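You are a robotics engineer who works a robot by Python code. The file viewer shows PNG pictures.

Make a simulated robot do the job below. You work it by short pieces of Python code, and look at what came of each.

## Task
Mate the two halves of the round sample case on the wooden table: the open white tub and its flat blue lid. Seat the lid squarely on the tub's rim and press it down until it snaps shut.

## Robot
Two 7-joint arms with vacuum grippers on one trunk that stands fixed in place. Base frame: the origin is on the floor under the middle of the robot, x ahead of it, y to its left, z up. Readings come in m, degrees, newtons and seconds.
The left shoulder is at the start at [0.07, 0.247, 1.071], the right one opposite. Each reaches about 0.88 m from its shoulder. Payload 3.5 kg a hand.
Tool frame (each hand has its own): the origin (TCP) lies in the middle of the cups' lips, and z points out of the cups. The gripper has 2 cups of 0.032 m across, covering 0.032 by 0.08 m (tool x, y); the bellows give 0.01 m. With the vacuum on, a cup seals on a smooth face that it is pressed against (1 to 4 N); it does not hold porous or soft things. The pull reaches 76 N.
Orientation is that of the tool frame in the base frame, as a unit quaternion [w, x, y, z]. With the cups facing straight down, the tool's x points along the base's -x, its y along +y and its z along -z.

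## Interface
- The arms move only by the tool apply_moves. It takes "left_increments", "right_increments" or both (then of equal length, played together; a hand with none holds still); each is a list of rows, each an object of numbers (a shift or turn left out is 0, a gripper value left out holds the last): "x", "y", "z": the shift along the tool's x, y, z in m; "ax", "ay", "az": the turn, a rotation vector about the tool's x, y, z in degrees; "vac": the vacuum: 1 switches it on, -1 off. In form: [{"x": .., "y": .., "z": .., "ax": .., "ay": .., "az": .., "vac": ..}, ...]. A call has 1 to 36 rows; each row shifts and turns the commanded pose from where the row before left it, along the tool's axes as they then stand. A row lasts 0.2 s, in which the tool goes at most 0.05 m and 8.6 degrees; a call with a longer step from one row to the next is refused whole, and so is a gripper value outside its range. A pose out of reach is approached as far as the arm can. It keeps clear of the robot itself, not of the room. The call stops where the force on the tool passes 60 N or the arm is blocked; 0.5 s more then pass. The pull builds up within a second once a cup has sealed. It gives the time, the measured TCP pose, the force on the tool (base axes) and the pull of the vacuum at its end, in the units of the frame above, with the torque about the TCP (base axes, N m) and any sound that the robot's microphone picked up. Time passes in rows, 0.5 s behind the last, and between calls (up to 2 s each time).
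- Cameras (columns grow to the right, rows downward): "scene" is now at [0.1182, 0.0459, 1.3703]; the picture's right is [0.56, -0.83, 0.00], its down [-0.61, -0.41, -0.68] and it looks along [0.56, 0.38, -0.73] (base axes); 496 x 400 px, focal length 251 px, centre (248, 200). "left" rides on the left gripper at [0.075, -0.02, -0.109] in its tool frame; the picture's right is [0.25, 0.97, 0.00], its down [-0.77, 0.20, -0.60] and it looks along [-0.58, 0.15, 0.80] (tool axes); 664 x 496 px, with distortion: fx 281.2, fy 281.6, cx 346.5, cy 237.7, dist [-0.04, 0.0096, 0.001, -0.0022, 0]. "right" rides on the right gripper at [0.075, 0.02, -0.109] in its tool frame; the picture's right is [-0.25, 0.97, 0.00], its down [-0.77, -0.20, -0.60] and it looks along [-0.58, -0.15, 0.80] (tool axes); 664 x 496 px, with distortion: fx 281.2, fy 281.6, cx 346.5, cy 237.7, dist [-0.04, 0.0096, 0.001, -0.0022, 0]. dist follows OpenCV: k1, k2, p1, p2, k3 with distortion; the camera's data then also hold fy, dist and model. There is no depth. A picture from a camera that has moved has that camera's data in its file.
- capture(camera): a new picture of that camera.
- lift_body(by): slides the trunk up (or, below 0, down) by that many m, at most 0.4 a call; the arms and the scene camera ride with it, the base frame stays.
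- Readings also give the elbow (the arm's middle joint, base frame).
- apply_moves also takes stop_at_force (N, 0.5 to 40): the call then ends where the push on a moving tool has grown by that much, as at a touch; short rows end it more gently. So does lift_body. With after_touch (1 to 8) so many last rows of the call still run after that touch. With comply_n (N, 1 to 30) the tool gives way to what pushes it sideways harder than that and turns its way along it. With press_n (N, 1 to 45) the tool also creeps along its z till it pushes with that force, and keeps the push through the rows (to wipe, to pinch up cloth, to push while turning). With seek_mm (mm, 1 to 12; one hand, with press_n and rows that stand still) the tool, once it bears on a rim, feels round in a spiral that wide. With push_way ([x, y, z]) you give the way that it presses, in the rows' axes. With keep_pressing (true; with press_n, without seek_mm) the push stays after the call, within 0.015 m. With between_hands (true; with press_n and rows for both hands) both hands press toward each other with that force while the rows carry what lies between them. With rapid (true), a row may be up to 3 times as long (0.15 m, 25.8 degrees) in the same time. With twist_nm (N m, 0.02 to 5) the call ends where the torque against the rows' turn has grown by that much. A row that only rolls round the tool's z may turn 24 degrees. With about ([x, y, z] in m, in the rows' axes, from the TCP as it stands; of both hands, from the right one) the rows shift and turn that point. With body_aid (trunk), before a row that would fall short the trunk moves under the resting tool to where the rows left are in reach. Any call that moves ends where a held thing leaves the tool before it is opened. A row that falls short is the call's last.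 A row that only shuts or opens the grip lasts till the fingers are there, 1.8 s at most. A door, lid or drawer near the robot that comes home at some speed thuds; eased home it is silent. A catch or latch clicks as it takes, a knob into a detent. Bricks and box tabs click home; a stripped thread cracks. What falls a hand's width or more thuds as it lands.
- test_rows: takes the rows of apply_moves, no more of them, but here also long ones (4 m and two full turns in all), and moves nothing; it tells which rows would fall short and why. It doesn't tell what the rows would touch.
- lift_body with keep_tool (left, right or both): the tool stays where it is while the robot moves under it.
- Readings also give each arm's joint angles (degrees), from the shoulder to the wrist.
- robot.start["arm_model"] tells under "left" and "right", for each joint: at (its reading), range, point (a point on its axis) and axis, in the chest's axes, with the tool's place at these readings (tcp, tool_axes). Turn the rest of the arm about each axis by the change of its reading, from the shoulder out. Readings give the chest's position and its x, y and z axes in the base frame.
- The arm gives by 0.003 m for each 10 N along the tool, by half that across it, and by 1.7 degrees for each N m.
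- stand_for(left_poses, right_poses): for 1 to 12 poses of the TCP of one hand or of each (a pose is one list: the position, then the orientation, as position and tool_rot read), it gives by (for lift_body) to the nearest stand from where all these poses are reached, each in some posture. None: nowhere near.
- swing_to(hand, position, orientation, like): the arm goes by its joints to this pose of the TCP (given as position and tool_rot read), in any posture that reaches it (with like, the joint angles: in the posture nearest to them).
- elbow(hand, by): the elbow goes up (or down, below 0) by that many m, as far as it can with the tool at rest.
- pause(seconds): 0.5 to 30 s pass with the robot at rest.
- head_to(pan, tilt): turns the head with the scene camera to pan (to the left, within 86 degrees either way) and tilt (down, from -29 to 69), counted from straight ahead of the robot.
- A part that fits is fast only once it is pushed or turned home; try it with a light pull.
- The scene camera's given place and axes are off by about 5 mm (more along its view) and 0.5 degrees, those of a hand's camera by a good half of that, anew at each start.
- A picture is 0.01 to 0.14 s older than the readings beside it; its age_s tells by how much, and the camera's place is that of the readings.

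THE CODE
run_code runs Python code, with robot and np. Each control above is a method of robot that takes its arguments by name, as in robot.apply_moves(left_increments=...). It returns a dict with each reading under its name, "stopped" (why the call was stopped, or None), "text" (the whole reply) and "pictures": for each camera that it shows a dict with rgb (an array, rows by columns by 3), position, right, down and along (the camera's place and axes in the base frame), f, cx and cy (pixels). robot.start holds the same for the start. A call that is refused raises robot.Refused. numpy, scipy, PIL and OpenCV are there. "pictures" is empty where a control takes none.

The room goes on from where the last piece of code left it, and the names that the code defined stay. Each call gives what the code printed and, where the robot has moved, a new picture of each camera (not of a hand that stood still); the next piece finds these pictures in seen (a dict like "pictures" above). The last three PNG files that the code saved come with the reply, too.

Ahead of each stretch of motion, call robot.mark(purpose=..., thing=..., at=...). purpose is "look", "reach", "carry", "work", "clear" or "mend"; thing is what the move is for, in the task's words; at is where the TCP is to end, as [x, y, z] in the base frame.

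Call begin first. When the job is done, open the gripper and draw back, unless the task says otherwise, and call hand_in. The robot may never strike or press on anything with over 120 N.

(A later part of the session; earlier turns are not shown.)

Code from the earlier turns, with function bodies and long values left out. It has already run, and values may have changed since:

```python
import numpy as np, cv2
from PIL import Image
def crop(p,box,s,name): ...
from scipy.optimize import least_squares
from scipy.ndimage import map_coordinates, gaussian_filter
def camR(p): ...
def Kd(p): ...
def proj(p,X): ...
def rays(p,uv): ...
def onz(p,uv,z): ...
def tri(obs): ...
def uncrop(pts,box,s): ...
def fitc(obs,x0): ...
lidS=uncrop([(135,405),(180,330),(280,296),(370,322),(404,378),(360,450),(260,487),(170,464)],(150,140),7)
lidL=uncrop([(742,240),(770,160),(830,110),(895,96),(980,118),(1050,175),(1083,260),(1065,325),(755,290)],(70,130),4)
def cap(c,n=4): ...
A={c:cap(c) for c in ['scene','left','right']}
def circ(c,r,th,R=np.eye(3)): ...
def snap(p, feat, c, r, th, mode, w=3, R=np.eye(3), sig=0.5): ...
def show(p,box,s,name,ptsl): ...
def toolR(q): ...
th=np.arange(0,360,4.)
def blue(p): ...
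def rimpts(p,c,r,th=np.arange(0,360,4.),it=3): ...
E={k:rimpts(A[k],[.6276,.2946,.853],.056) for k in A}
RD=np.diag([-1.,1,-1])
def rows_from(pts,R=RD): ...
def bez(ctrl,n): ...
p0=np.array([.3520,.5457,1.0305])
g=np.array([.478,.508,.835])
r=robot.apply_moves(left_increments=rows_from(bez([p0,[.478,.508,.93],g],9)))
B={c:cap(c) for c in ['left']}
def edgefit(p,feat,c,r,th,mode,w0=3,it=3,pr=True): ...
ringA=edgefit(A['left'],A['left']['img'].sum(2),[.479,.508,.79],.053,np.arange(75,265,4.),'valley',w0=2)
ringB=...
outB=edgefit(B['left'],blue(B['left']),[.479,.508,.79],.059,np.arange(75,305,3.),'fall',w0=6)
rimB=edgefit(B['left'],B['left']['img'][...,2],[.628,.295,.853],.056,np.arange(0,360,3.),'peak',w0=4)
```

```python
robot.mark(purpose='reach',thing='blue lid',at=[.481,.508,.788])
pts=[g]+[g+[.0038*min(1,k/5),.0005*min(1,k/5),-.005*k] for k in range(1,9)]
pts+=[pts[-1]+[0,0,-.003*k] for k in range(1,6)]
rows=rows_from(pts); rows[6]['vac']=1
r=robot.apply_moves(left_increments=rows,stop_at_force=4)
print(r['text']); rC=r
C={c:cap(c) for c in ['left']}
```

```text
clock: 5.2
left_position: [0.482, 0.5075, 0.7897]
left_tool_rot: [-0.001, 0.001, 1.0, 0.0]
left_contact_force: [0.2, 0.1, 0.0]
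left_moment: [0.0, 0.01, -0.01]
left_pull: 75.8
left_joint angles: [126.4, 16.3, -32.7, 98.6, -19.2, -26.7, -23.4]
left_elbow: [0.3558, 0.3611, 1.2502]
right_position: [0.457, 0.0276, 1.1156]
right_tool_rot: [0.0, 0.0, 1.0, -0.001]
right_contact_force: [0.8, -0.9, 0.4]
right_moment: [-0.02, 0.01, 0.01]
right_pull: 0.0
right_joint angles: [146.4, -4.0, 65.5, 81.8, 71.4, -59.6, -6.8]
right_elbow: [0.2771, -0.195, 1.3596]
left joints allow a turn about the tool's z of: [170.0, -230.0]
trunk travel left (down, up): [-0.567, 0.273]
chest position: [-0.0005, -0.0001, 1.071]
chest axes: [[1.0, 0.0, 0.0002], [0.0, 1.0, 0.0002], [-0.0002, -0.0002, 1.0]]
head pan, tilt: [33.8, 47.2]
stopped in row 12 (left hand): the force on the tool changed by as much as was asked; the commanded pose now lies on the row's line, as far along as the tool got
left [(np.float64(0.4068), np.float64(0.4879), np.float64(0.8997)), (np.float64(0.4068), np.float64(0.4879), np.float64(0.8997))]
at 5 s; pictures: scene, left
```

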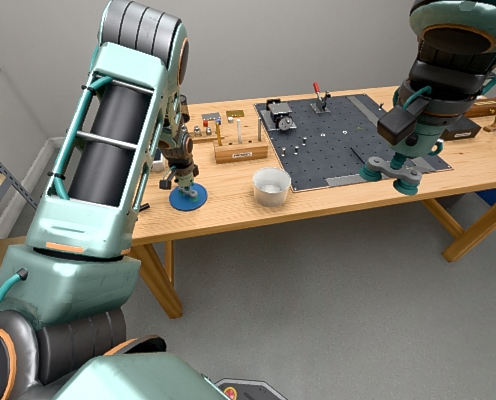

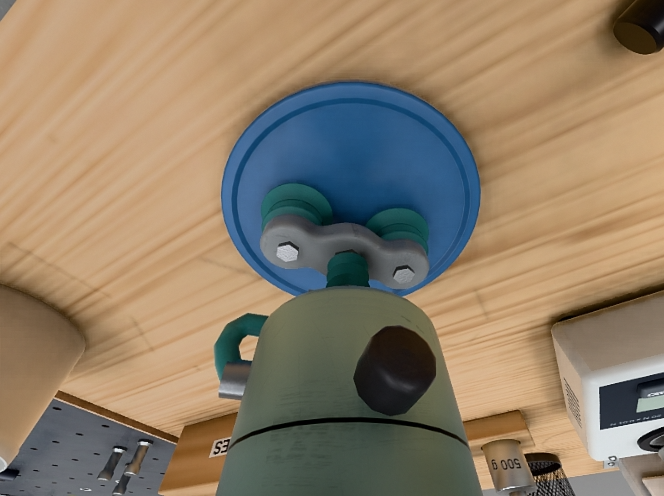

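```python
thv=np.r_[np.arange(50,330,3.)]
ringC=edgefit(C['left'],gaussian_filter(C['left']['img'].sum(2),1.3),[.4809,.5085,.79],.0538,thv,'valley',w0=5)
outC=edgefit(C['left'],blue(C['left']),[.4809,.5085,.79],.0597,thv,'fall',w0=5)
print(C['left']['position'], onz(A['scene'],[(217,163),(268,158)],.78))
p1=np.array([.4815,.508,.7897]); g2=np.array([.6278,.2952,.897])
path=bez([p1,p1+[0,0,.15],g2+[-.02,.03,.055],g2],14)
print(np.c_[np.linalg.norm(path[:,:2]-g2[:2],axis=1),path[:,2]].round(3).T)
robot.mark(purpose='carry',thing='blue lid',at=[.628,.295,.858])
r=robot.apply_moves(left_increments=rows_from(path))
print(r['text']); rD=r
D={c:cap(c) for c in ['left','right','scene']}
crop(D['left'],(200,50,500,310),4,'a.png')
crop(D['right'],(470,100,664,280),5,'b.png')
crop(D['scene'],(230,140,320,220),9,'c.png')
```

```text
[0.4782 0.5087 0.79  ] 0.0535 0.00014 82
[0.4781 0.5085 0.79  ] 0.0594 6e-05 94
[0.4068 0.4879 0.8997] [[0.66340648 0.54973203 0.78      ]
 [0.79441429 0.40804045 0.78      ]]
[[0.258 0.258 0.257 0.252 0.241 0.221 0.194 0.161 0.126 0.091 0.059 0.033
  0.014 0.003 0.   ]
 [0.79  0.795 0.809 0.829 0.854 0.879 0.9   0.915 0.924 0.927 0.925 0.919
  0.91  0.901 0.897]]
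clock: 8.5
left_position: [0.6282, 0.2954, 0.8967]
left_tool_rot: [-0.001, 0.001, 1.0, 0.0]
left_contact_force: [0.0, -0.6, -0.4]
left_moment: [0.01, 0.04, 0.02]
left_pull: 75.4
left_joint angles: [130.4, -0.7, -11.9, 82.0, -14.5, -48.3, 3.7]
left_elbow: [0.3609, 0.2463, 1.2804]
right_position: [0.4571, 0.0279, 1.1156]
right_tool_rot: [0.0, 0.0, 1.0, -0.001]
right_contact_force: [-0.2, 0.2, 0.4]
right_moment: [-0.01, 0.03, 0.03]
right_pull: 0.1
right_joint angles: [146.4, -4.0, 65.5, 81.9, 71.4, -59.6, -6.8]
right_elbow: [0.2771, -0.195, 1.3596]
left joints allow a turn about the tool's z of: [210.0, -220.0]
trunk travel left (down, up): [-0.567, 0.273]
chest position: [-0.0004, 0.0002, 1.071]
chest axes: [[1.0, 0.0, 0.0001], [0.0, 1.0, 0.0], [-0.0001, 0.0, 1.0]]
head pan, tilt: [33.8, 47.2]
left [(np.float64(0.5551), np.float64(0.2761), np.float64(1.007)), (np.float64(0.5551), np.float64(0.2761), np.float64(1.007))]
right [(np.float64(0.3826), np.float64(0.0477), np.float64(1.2257)), (np.float64(0.3826), np.float64(0.0477), np.float64(1.2257))]
scene [(np.float64(0.1179), np.float64(0.0456), np.float64(1.3704)), (np.float64(0.1179), np.float64(0.0456), np.float64(1.3704))]
at 8 s; pictures: scene, left, a.png, b.png, c.png
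```

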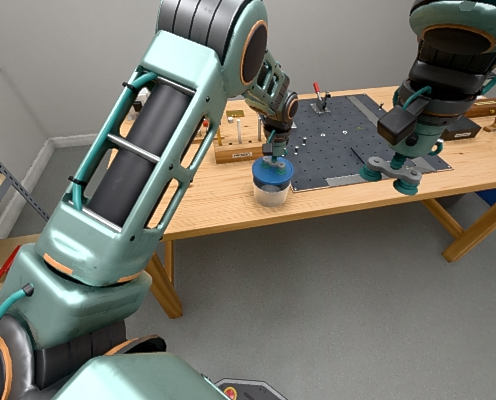

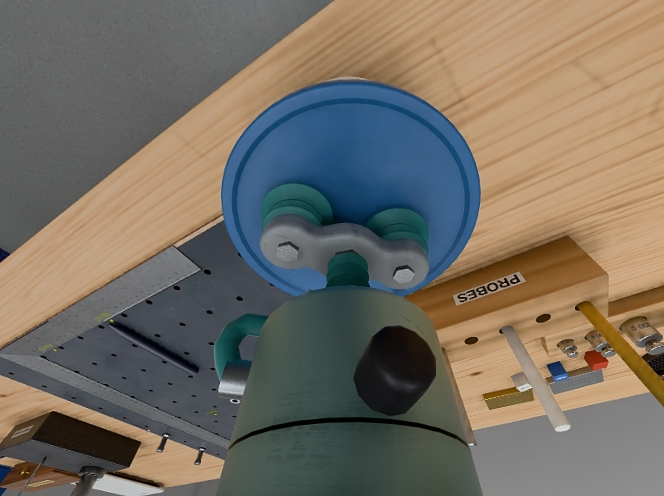

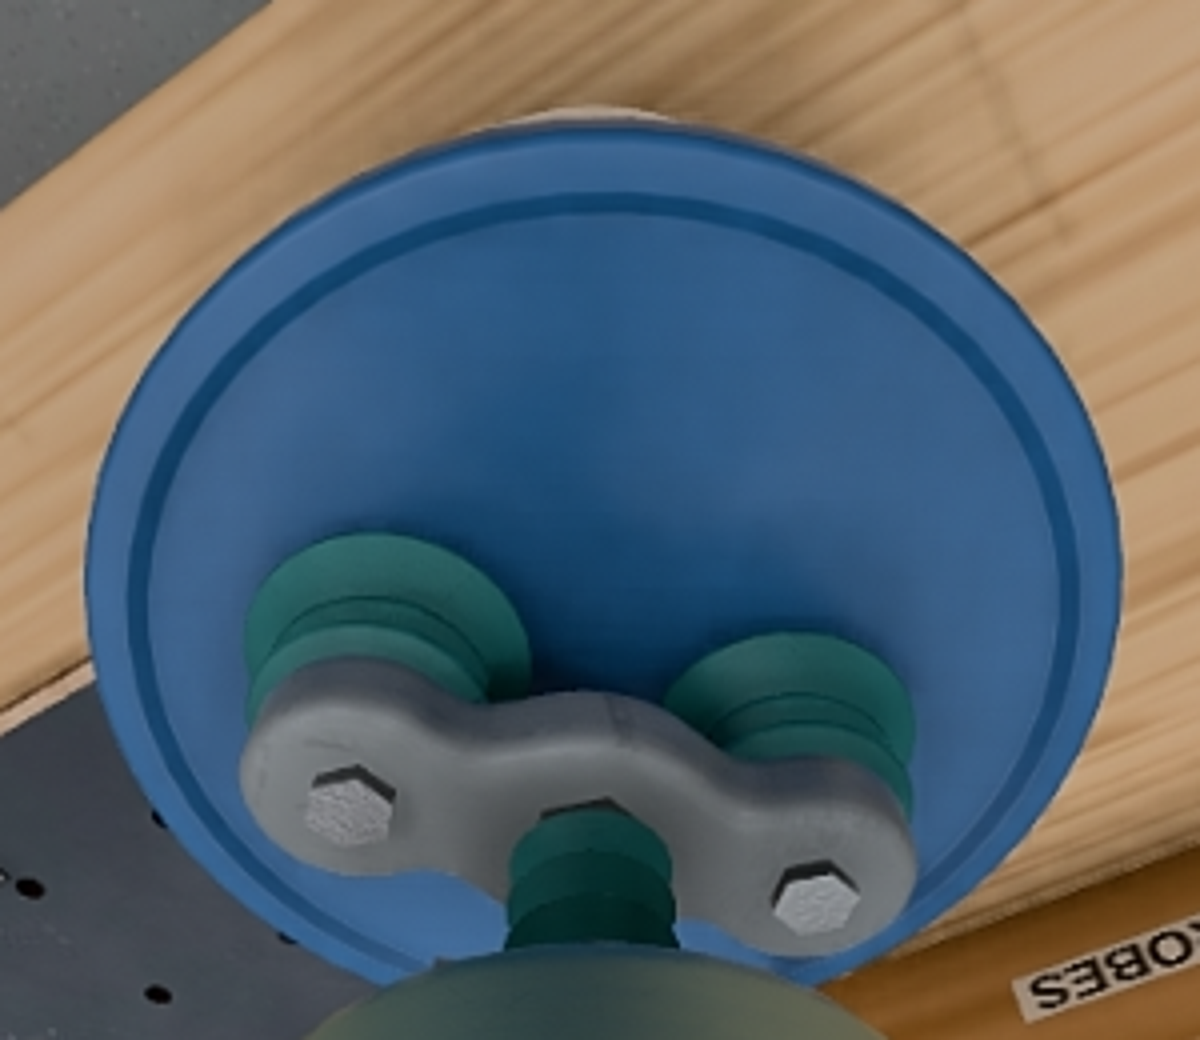

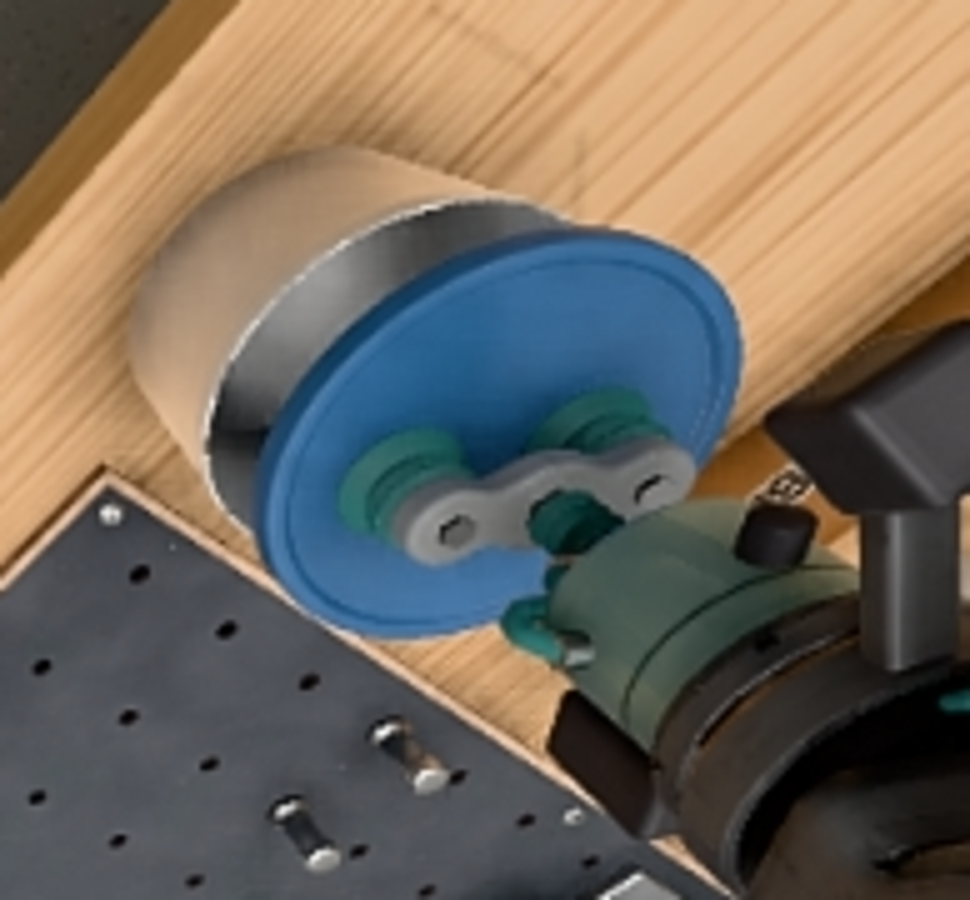

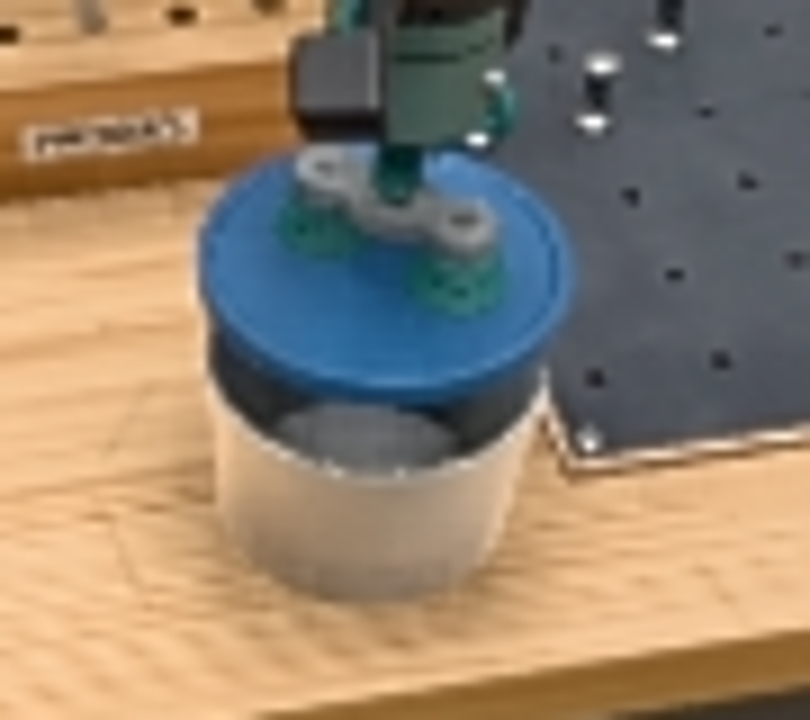

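```python
print('left lid'); 
ringD=edgefit(D['left'],gaussian_filter(D['left']['img'].sum(2),1.3),[.6265,.2968,.897],.0536,thv,'valley',w0=5)
outD=edgefit(D['left'],blue(D['left']),[.6265,.2968,.897],.0595,np.r_[np.arange(50,165,3.),np.arange(225,330,3.)],'fall',w0=5)
print('right rim')
rimDR=edgefit(D['right'],D['right']['img'][...,2],[.6253,.2933,.854],.0558,np.arange(130,320,3.),'peak',w0=2.5)
print('right rim start'); rimAR=rimpts(A['right'],[.625,.293,.854],.056)
print('right lid')
ringDR=edgefit(D['right'],D['right']['img'].sum(2),[.624,.295,.897],.0536,np.r_[np.arange(75,390,3.)],'valley',w0=2.5)
print('scene rim')
rimDS=edgefit(D['scene'],D['scene']['img'][...,2],[.628,.3016,.854],.0563,np.arange(115,295,3.),'peak',w0=2)
eD=snap(D['left'],D['left']['img'][...,2],[.6276,.2955,.854],.0575,np.arange(178,212,1.),'fall',w=4)
show(D['left'],(290,60,410,110),10,'a.png',[eD,proj(D['left'],circ([.6276,.2955,.854],.0563,np.arange(150,240,2.)))])
show(D['right'],(490,120,630,240),8,'b.png',[rimDR,ringDR])
crop(D['left'],(300,65,400,100),12,'c.png')
```

```text
left lid
[0.6271 0.2968 0.897 ] 0.0538 0.00011 87
[0.6272 0.2968 0.897 ] 0.0597 9e-05 74
right rim
[0.6249 0.293  0.854 ] 0.0567 0.00021 61
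right rim start
[0.6247 0.2927 0.854 ] 0.0556 0.0002045654159570573 90
right lid
[0.623  0.2922 0.897 ] 0.0537 0.00014 95
scene rim
[0.6272 0.3023 0.854 ] 0.0582 0.00023 60
at 8 s; pictures: a.png, b.png, c.png
```

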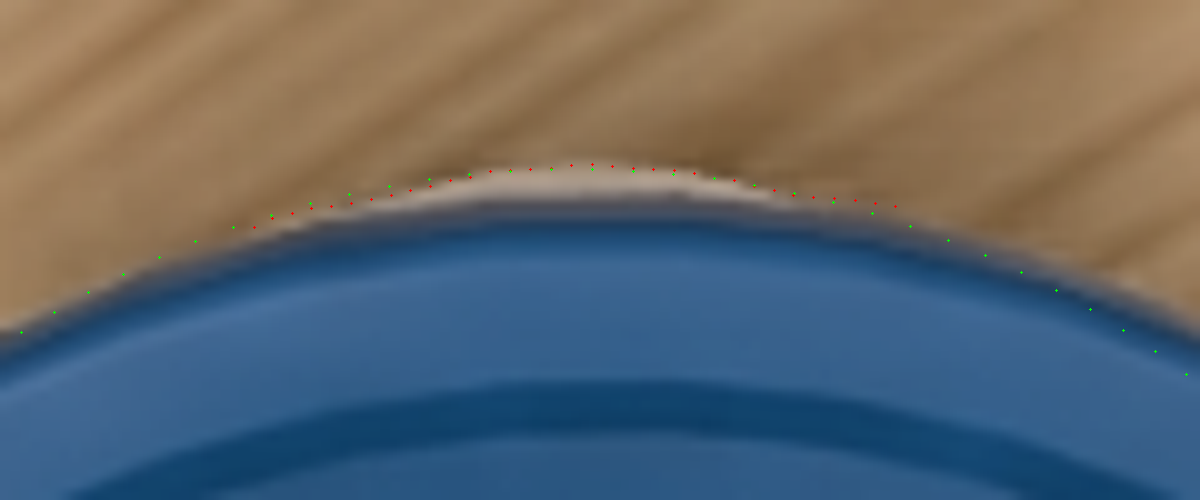

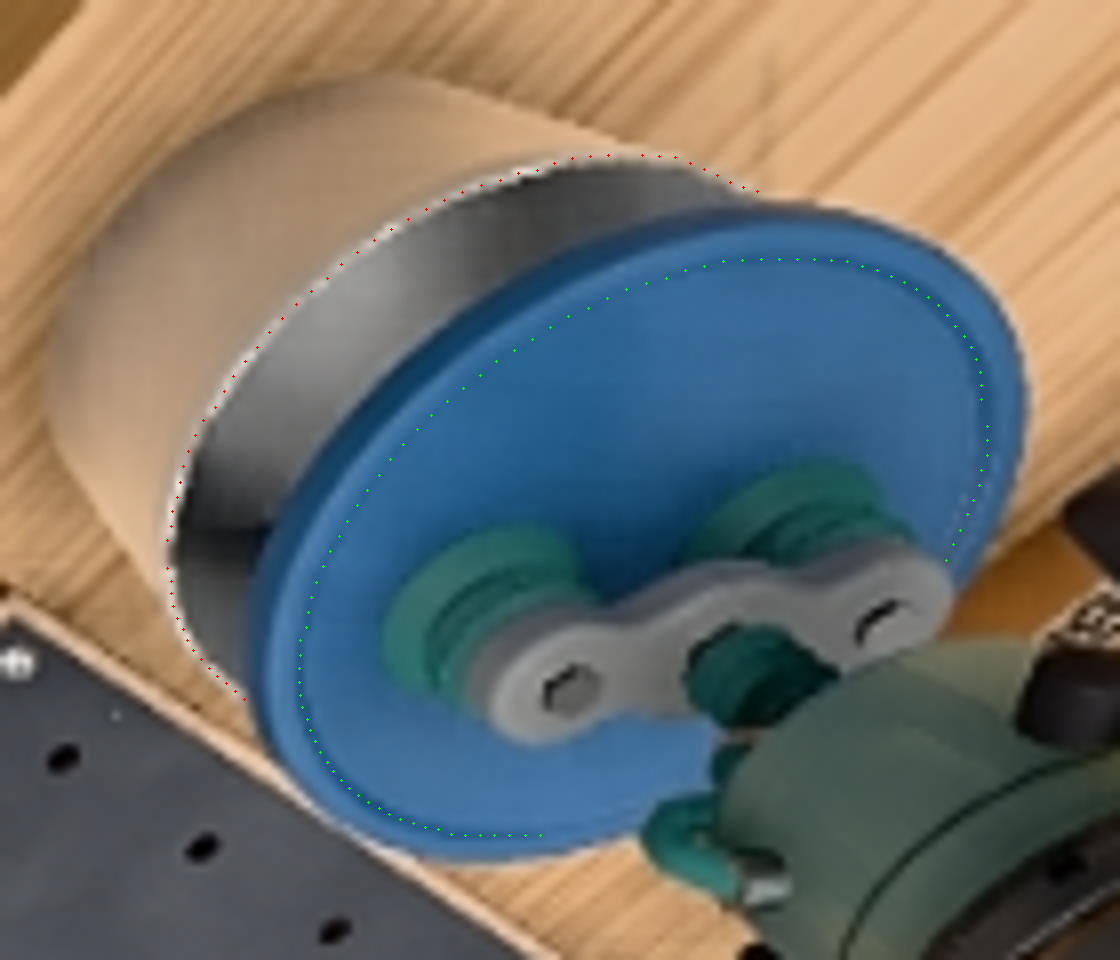

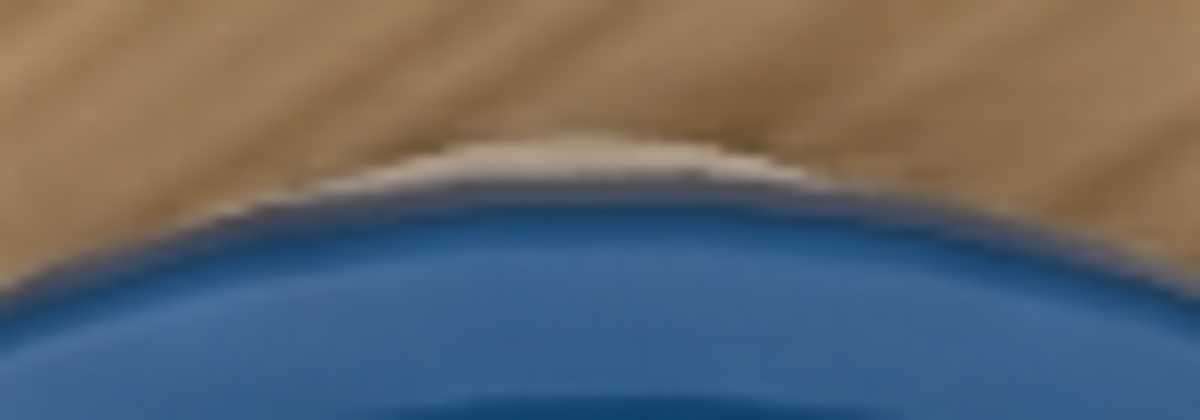

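```python
robot.mark(purpose='carry',thing='blue lid',at=[.629,.2953,.858])
pts=[g2]+[g2+[.0012*min(1,k/4),.0001*min(1,k/4),-.005*k] for k in range(1,7)]
pts+=[pts[-1]+[0,0,-.002*k] for k in range(1,10)]
r=robot.apply_moves(left_increments=rows_from(pts),stop_at_force=4)
print(r['text']); rF=r
F={c:cap(c) for c in ['left','right','scene']}
crop(F['left'],(200,50,500,310),4,'a.png')
crop(F['right'],(480,110,630,240),7,'b.png')
crop(F['scene'],(230,140,320,220),9,'c.png')
zl=F['left']['position'][2]-.110
ringF=edgefit(F['left'],gaussian_filter(F['left']['img'].sum(2),1.3),[.628,.2968,zl],.0536,thv,'valley',w0=5)
ringFR=edgefit(F['right'],F['right']['img'].sum(2),[.6245,.293,zl],.0536,np.r_[np.arange(75,390,3.)],'valley',w0=2.5)
```

```text
clock: 11.3
left_position: [0.6279, 0.2953, 0.8602]
left_tool_rot: [0.002, 0.0, 1.0, 0.001]
left_contact_force: [0.4, -0.5, -0.3]
left_moment: [0.03, -0.03, 0.0]
left_pull: 75.7
left_joint angles: [126.9, -1.0, -11.8, 82.2, -13.8, -44.3, 3.4]
left_elbow: [0.3747, 0.2453, 1.2629]
right_position: [0.457, 0.0277, 1.1156]
right_tool_rot: [0.0, 0.0, 1.0, -0.001]
right_contact_force: [-0.1, -0.3, 0.5]
right_moment: [-0.03, -0.04, 0.0]
right_pull: 0.0
right_joint angles: [146.4, -4.0, 65.5, 81.8, 71.4, -59.6, -6.8]
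right_elbow: [0.2771, -0.195, 1.3596]
left joints allow a turn about the tool's z of: [210.0, -220.0]
trunk travel left (down, up): [-0.567, 0.273]
chest position: [-0.0005, -0.0, 1.071]
chest axes: [[1.0, 0.0, 0.0002], [0.0, 1.0, 0.0002], [-0.0002, -0.0002, 1.0]]
head pan, tilt: [33.8, 47.2]
stopped in row 11 (left hand): the force on the tool changed by as much as was asked; the commanded pose now lies on the row's line, as far along as the tool got
left [(np.float64(0.5543), np.float64(0.2742), np.float64(0.9706)), (np.float64(0.5543), np.float64(0.2742), np.float64(0.9706))]
right [(np.float64(0.3826), np.float64(0.0474), np.float64(1.2257)), (np.float64(0.3826), np.float64(0.0474), np.float64(1.2257))]
scene [(np.float64(0.1178), np.float64(0.0453), np.float64(1.3704)), (np.float64(0.1178), np.float64(0.0453), np.float64(1.3704))]
[0.6269 0.2956 0.8606] 0.0541 0.00012 88
[0.624  0.2922 0.8606] 0.054 0.00016 102
at 11 s; pictures: scene, left, a.png, b.png, c.png
```

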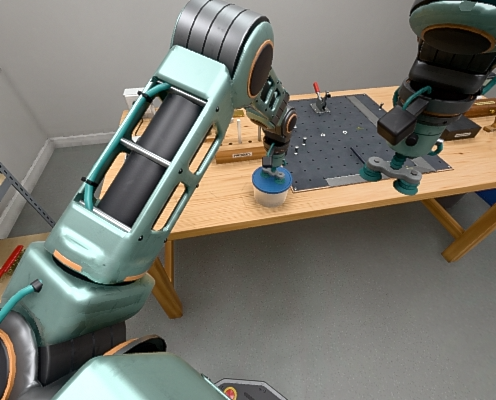

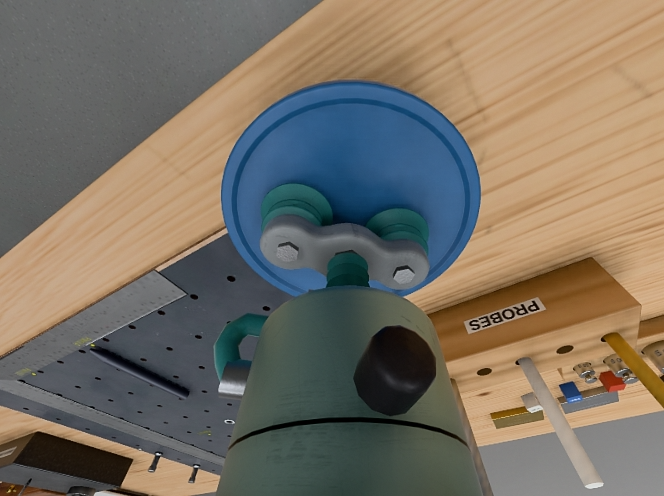

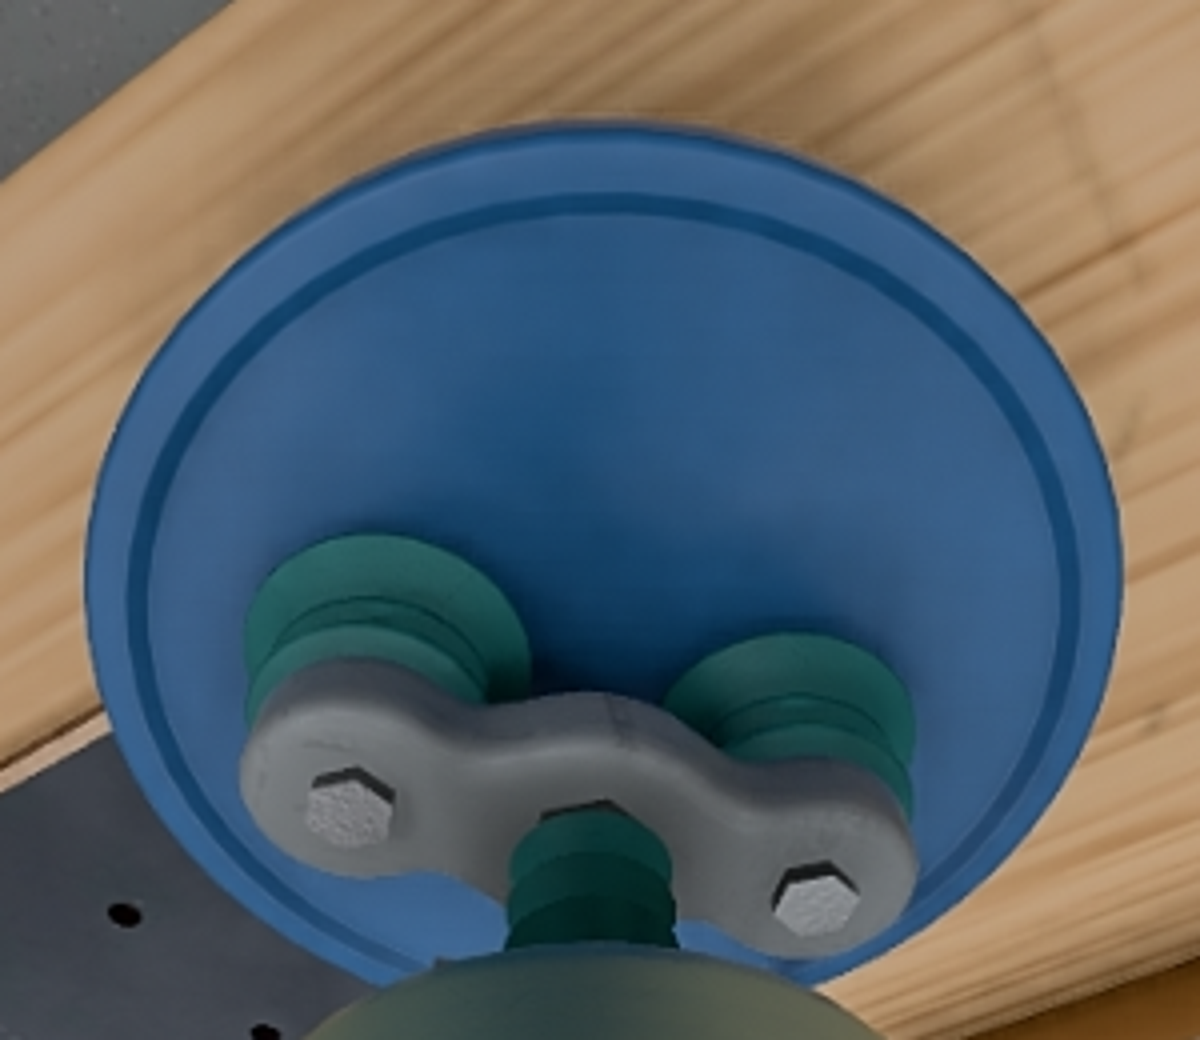

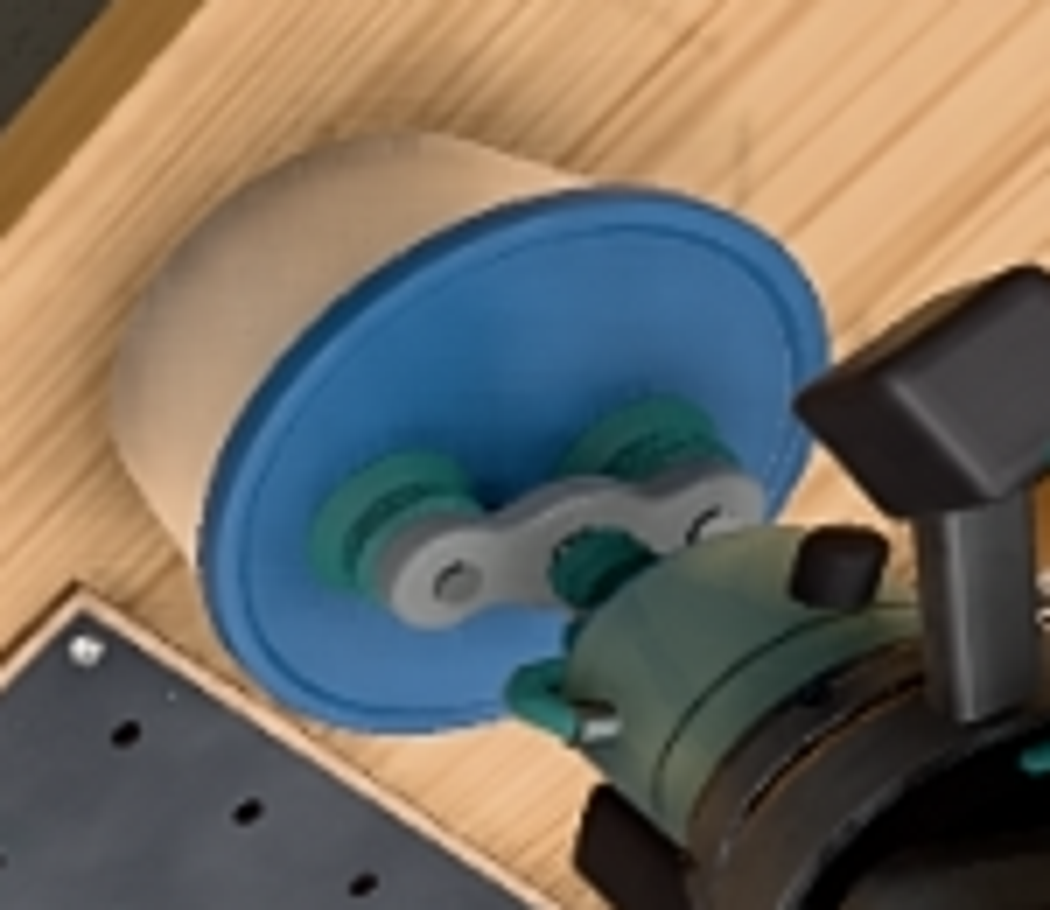

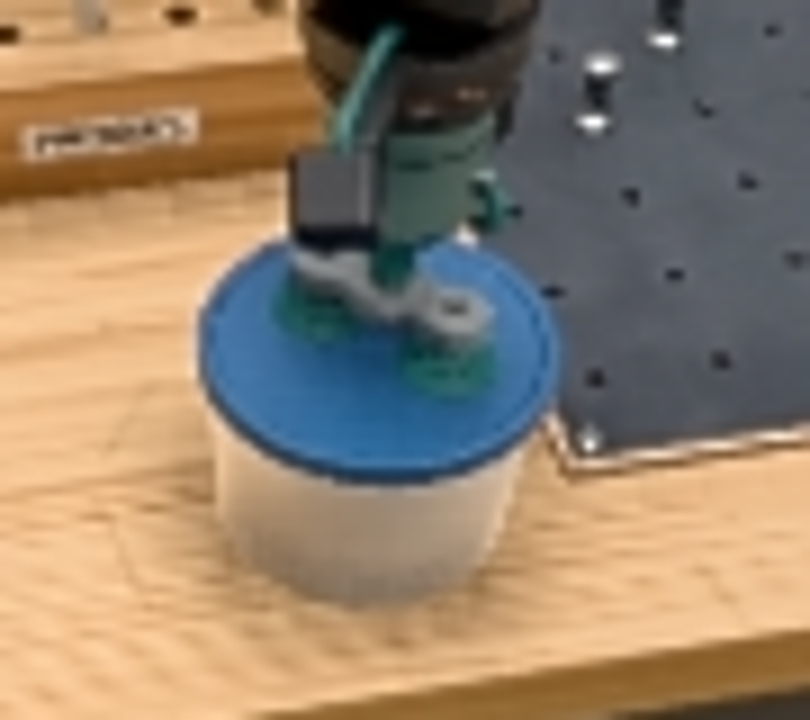

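```python
robot.mark(purpose='work',thing='blue lid',at=[.628,.2953,.855])
r=robot.apply_moves(left_increments=[{} for _ in range(8)],press_n=40)
print(r['text']); rG=r
G={c:cap(c) for c in ['left','right','scene']}
crop(G['left'],(200,50,500,310),4,'a.png')
crop(G['right'],(480,110,630,240),7,'b.png')
crop(G['scene'],(230,140,320,220),9,'c.png')
ringGR=edgefit(G['right'],G['right']['img'].sum(2),[.626,.294,zl],.0536,np.r_[np.arange(75,390,3.)],'valley',w0=2.5)
```

```text
clock: 13.2
left_position: [0.6273, 0.2953, 0.8511]
left_tool_rot: [0.003, 0.0, 1.0, 0.001]
left_contact_force: [-0.3, 3.5, 35.4]
left_mean force: [0.41, 1.91, 25.71]
left_moment: [-0.02, 0.22, -0.01]
left_pull: 76.1
left_joint angles: [125.2, -0.6, -11.7, 81.2, -13.7, -43.7, 3.2]
left_elbow: [0.378, 0.2482, 1.253]
right_position: [0.4534, 0.0273, 1.1165]
right_tool_rot: [0.002, 0.0, 1.0, 0.0]
right_contact_force: [-0.4, 0.1, 0.8]
right_mean force: [-0.14, -0.08, 0.1]
right_moment: [0.0, 0.0, -0.02]
right_pull: 0.2
right_joint angles: [146.3, -4.0, 65.5, 81.9, 71.4, -59.5, -6.7]
right_elbow: [0.2771, -0.195, 1.3596]
left joints allow a turn about the tool's z of: [210.0, -220.0]
trunk travel left (down, up): [-0.567, 0.273]
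chest position: [-0.0035, -0.001, 1.0715]
chest axes: [[1.0, 0.0, 0.0039], [0.0, 1.0, 0.0017], [-0.0039, -0.0017, 1.0]]
head pan, tilt: [33.8, 47.2]
heard: snap
left [(np.float64(0.5554), np.float64(0.2745), np.float64(0.9611)), (np.float64(0.5554), np.float64(0.2745), np.float64(0.9611))]
right [(np.float64(0.3797), np.float64(0.0469), np.float64(1.2258)), (np.float64(0.3797), np.float64(0.0469), np.float64(1.2258))]
scene [(np.float64(0.1132), np.float64(0.0435), np.float64(1.371)), (np.float64(0.1132), np.float64(0.0435), np.float64(1.371))]
[0.6252 0.2932 0.8606] 0.0527 0.00064 88
at 13 s; pictures: scene, right, left, a.png, b.png, c.png
```

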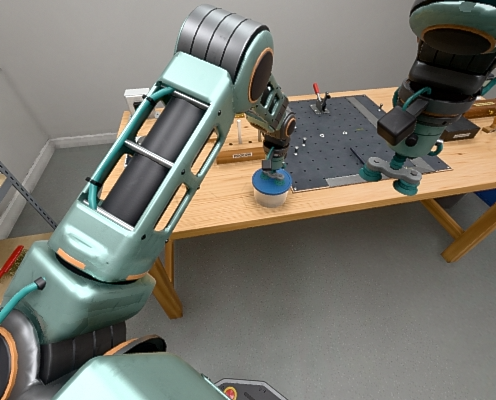

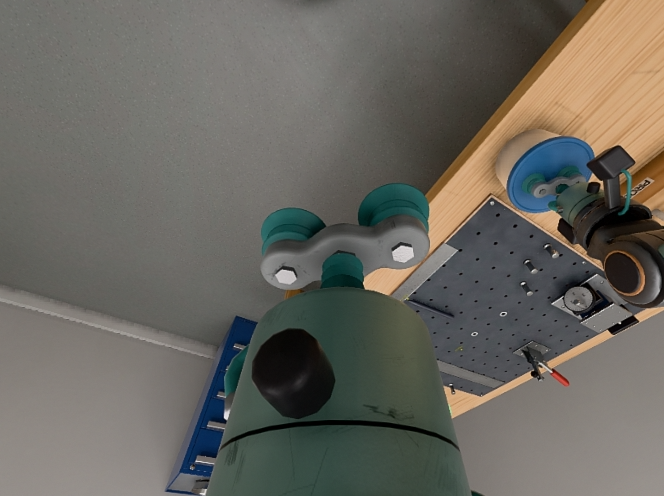

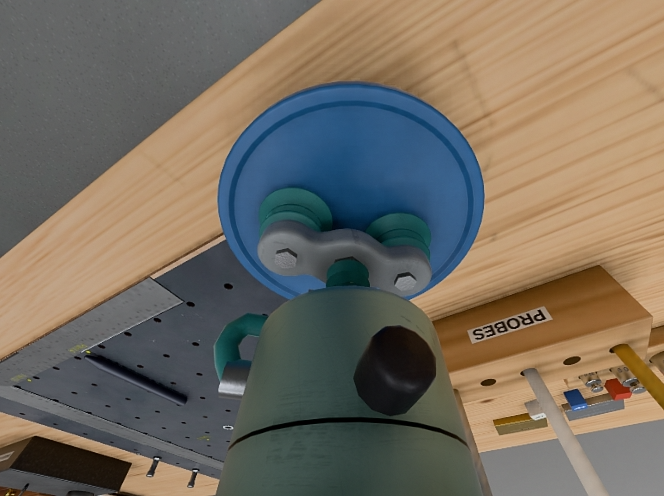

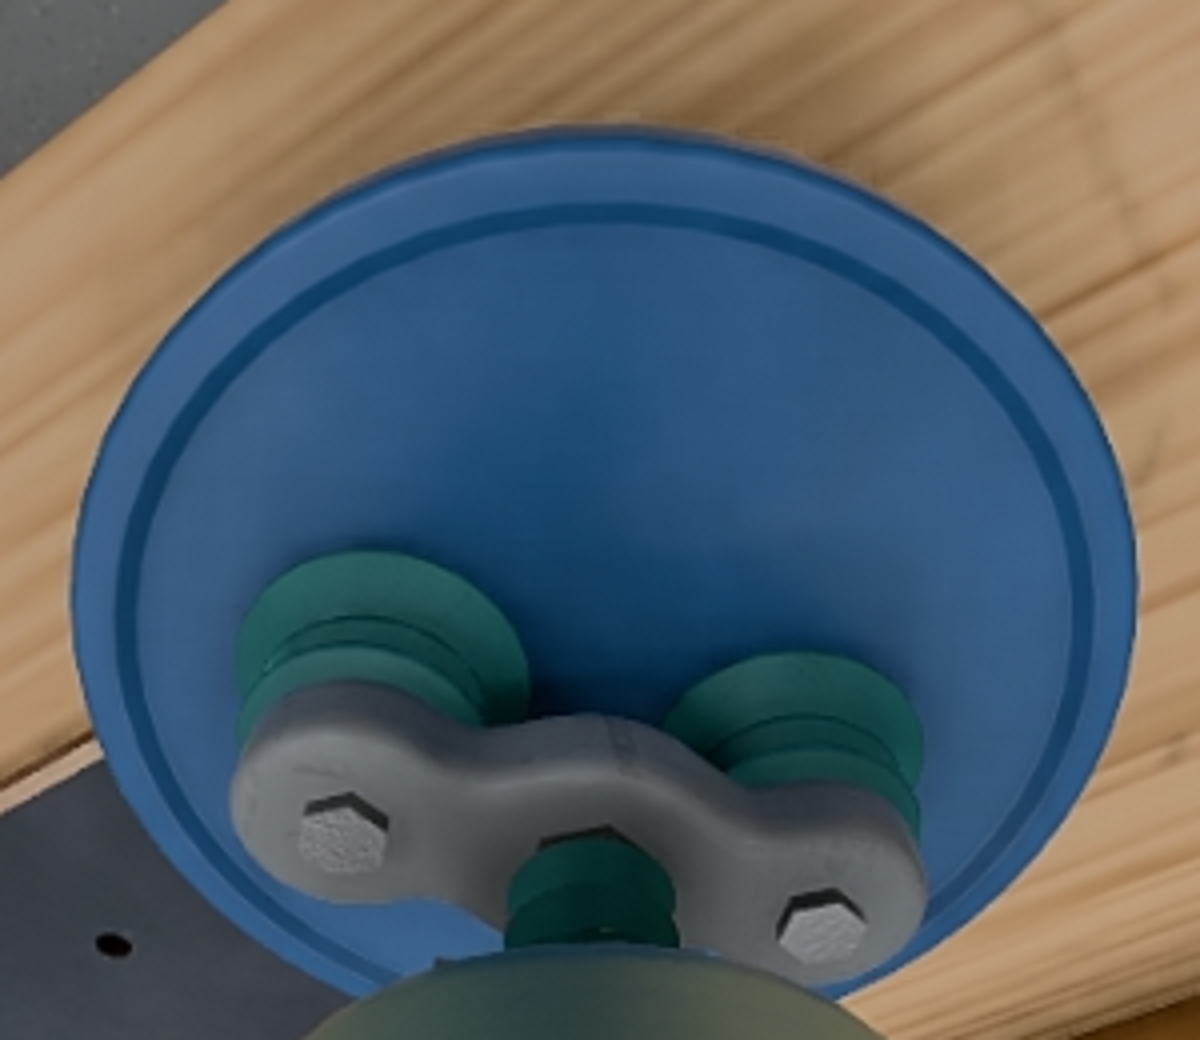

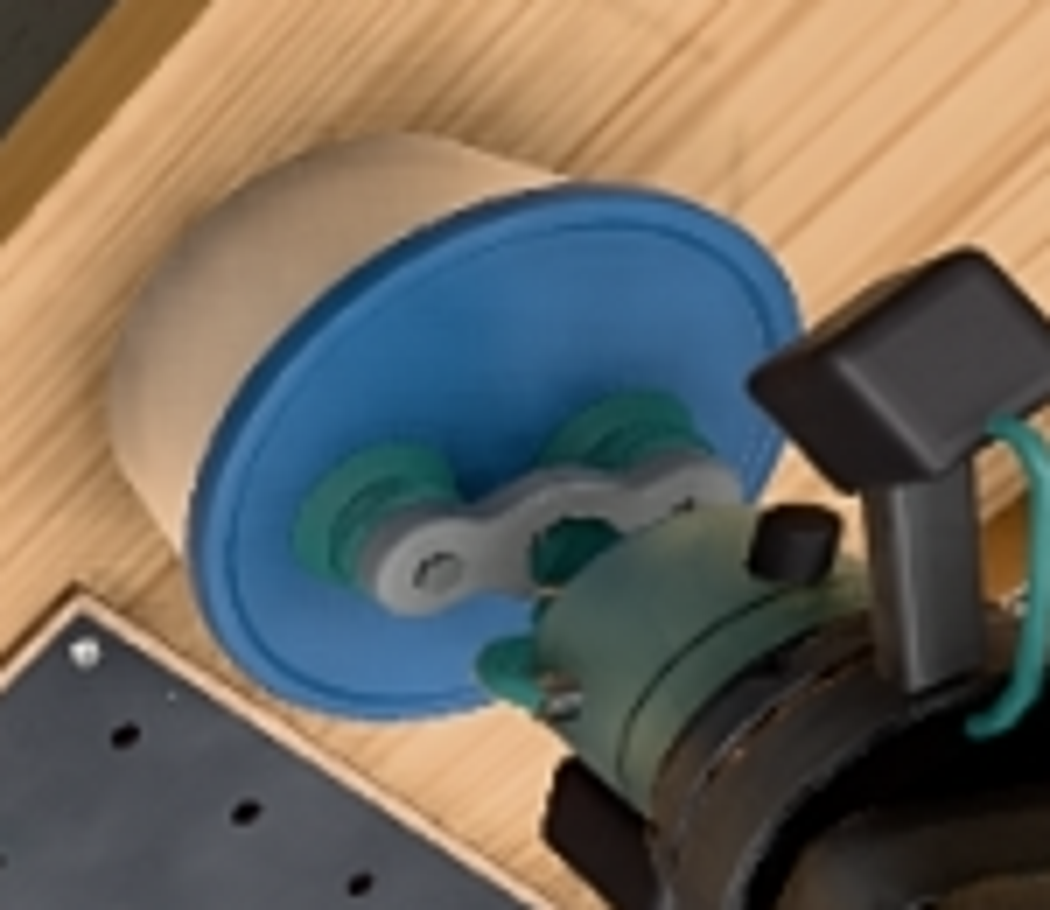

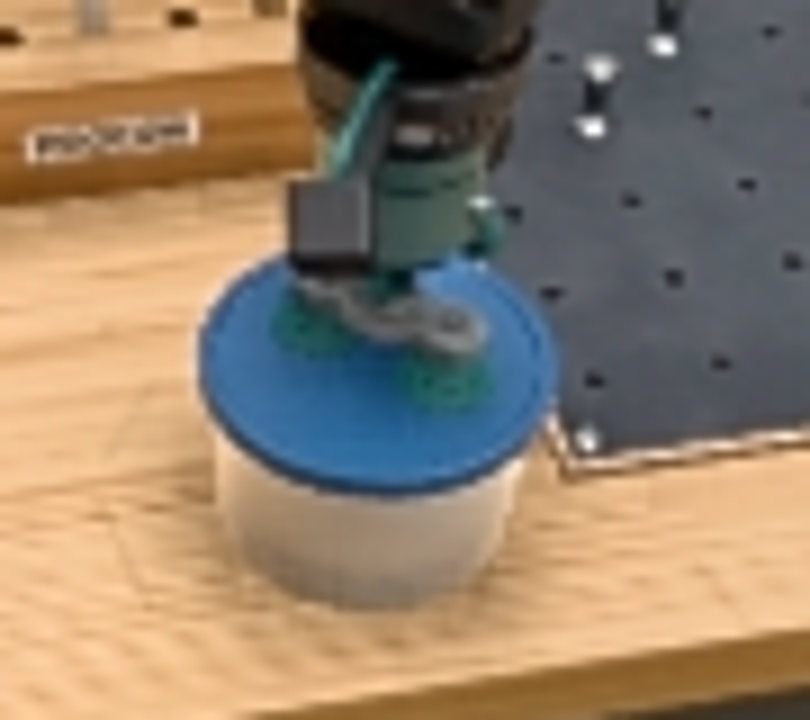

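```python
c=robot.capture(camera='right'); print(c['text'])
ringGR=edgefit(G['right'],G['right']['img'].sum(2),[.6245,.2925,.855],.0538,np.r_[np.arange(85,380,3.)],'valley',w0=2)
def fit3(p,e,x0,r=.0538):
    v=rays(p,e)
    def f(x):
        n=np.array([x[3],x[4],1.]); t=((x[:3]-p['position'])@n)/(v@n)
        return np.linalg.norm(p['position']+v*t[:,None]-x[:3],axis=1)-r
    s=least_squares(f,list(x0)+[0,0],loss='soft_l1',f_scale=2e-4); return s.x[:3].round(4),np.degrees(s.x[3:]).round(2)
ringG=edgefit(G['left'],gaussian_filter(G['left']['img'].sum(2),1.3),[.6275,.2956,.855],.0538,thv,'valley',w0=5)
for p,e in ((C['left'],ringC),(F['left'],ringF),(G['left'],ringG),(F['right'],ringFR),(G['right'],ringGR)):
    print(fit3(p,e,onz(p,e,.85 if p is not C['left'] else .79).mean(0)))
```

```text
taken
[0.6243 0.2937 0.855 ] 0.0539 0.00011 92
[0.6285 0.2955 0.855 ] 0.0543 0.0001 79
(array([0.4786, 0.5091, 0.7892]), array([-0.42,  0.4 ]))
(array([0.6265, 0.2956, 0.8612]), array([-0.05,  0.04]))
(array([0.6278, 0.2954, 0.8561]), array([0.25, 0.27]))
(array([0.6234, 0.2916, 0.8614]), array([-0.08, -0.22]))
(array([0.6241, 0.2935, 0.8553]), array([-0.01, -0.23]))
at 13 s; pictures: none, as the robot has not moved
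```

```python
robot.mark(purpose='work',thing='blue lid (light pull to check the fit)',at=[.628,.2953,.868])
r=robot.apply_moves(left_increments=[dict(z=-d) for d in (.003,.005,.005,.005,.003)])
print(r['text']); rH=r
H={c:cap(c) for c in ['right','scene']}
a=np.hstack([G['right']['rgb'][110:240,480:630],H['right']['rgb'][110:240,480:630]])
Image.fromarray(a).resize((1500,650),Image.BICUBIC).save('a.png')
a=np.hstack([F['scene']['rgb'][150:220,235:310],H['scene']['rgb'][150:220,235:310]])
Image.fromarray(a).resize((1350,630),Image.BICUBIC).save('b.png')
```

```text
clock: 14.7
left_position: [0.6284, 0.2949, 0.8555]
left_tool_rot: [0.0, 0.001, 1.0, 0.0]
left_contact_force: [0.8, 0.6, -0.7]
left_moment: [-0.03, -0.02, 0.03]
left_pull: 75.3
left_joint angles: [126.2, -0.6, -11.6, 81.9, -13.7, -44.2, 3.2]
left_elbow: [0.3743, 0.2491, 1.2566]
right_position: [0.4569, 0.0297, 1.1164]
right_tool_rot: [0.0, 0.001, 1.0, 0.0]
right_contact_force: [0.1, 0.0, 0.1]
right_moment: [-0.03, 0.01, -0.02]
right_pull: 0.1
right_joint angles: [146.5, -4.1, 65.5, 81.8, 71.4, -59.7, -6.9]
right_elbow: [0.275, -0.1929, 1.3601]
left joints allow a turn about the tool's z of: [210.0, -220.0]
trunk travel left (down, up): [-0.567, 0.273]
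chest position: [0.0004, -0.0009, 1.0713]
chest axes: [[1.0, -0.0001, 0.0001], [0.0001, 1.0, 0.0002], [-0.0001, -0.0002, 1.0]]
head pan, tilt: [33.8, 47.2]
right [(np.float64(0.3829), np.float64(0.0475), np.float64(1.2245)), (np.float64(0.3831), np.float64(0.0476), np.float64(1.2244))]
scene [(np.float64(0.1183), np.float64(0.0454), np.float64(1.3703)), (np.float64(0.1183), np.float64(0.0454), np.float64(1.3703))]
at 15 s; pictures: scene, right, left, a.png, b.png
```

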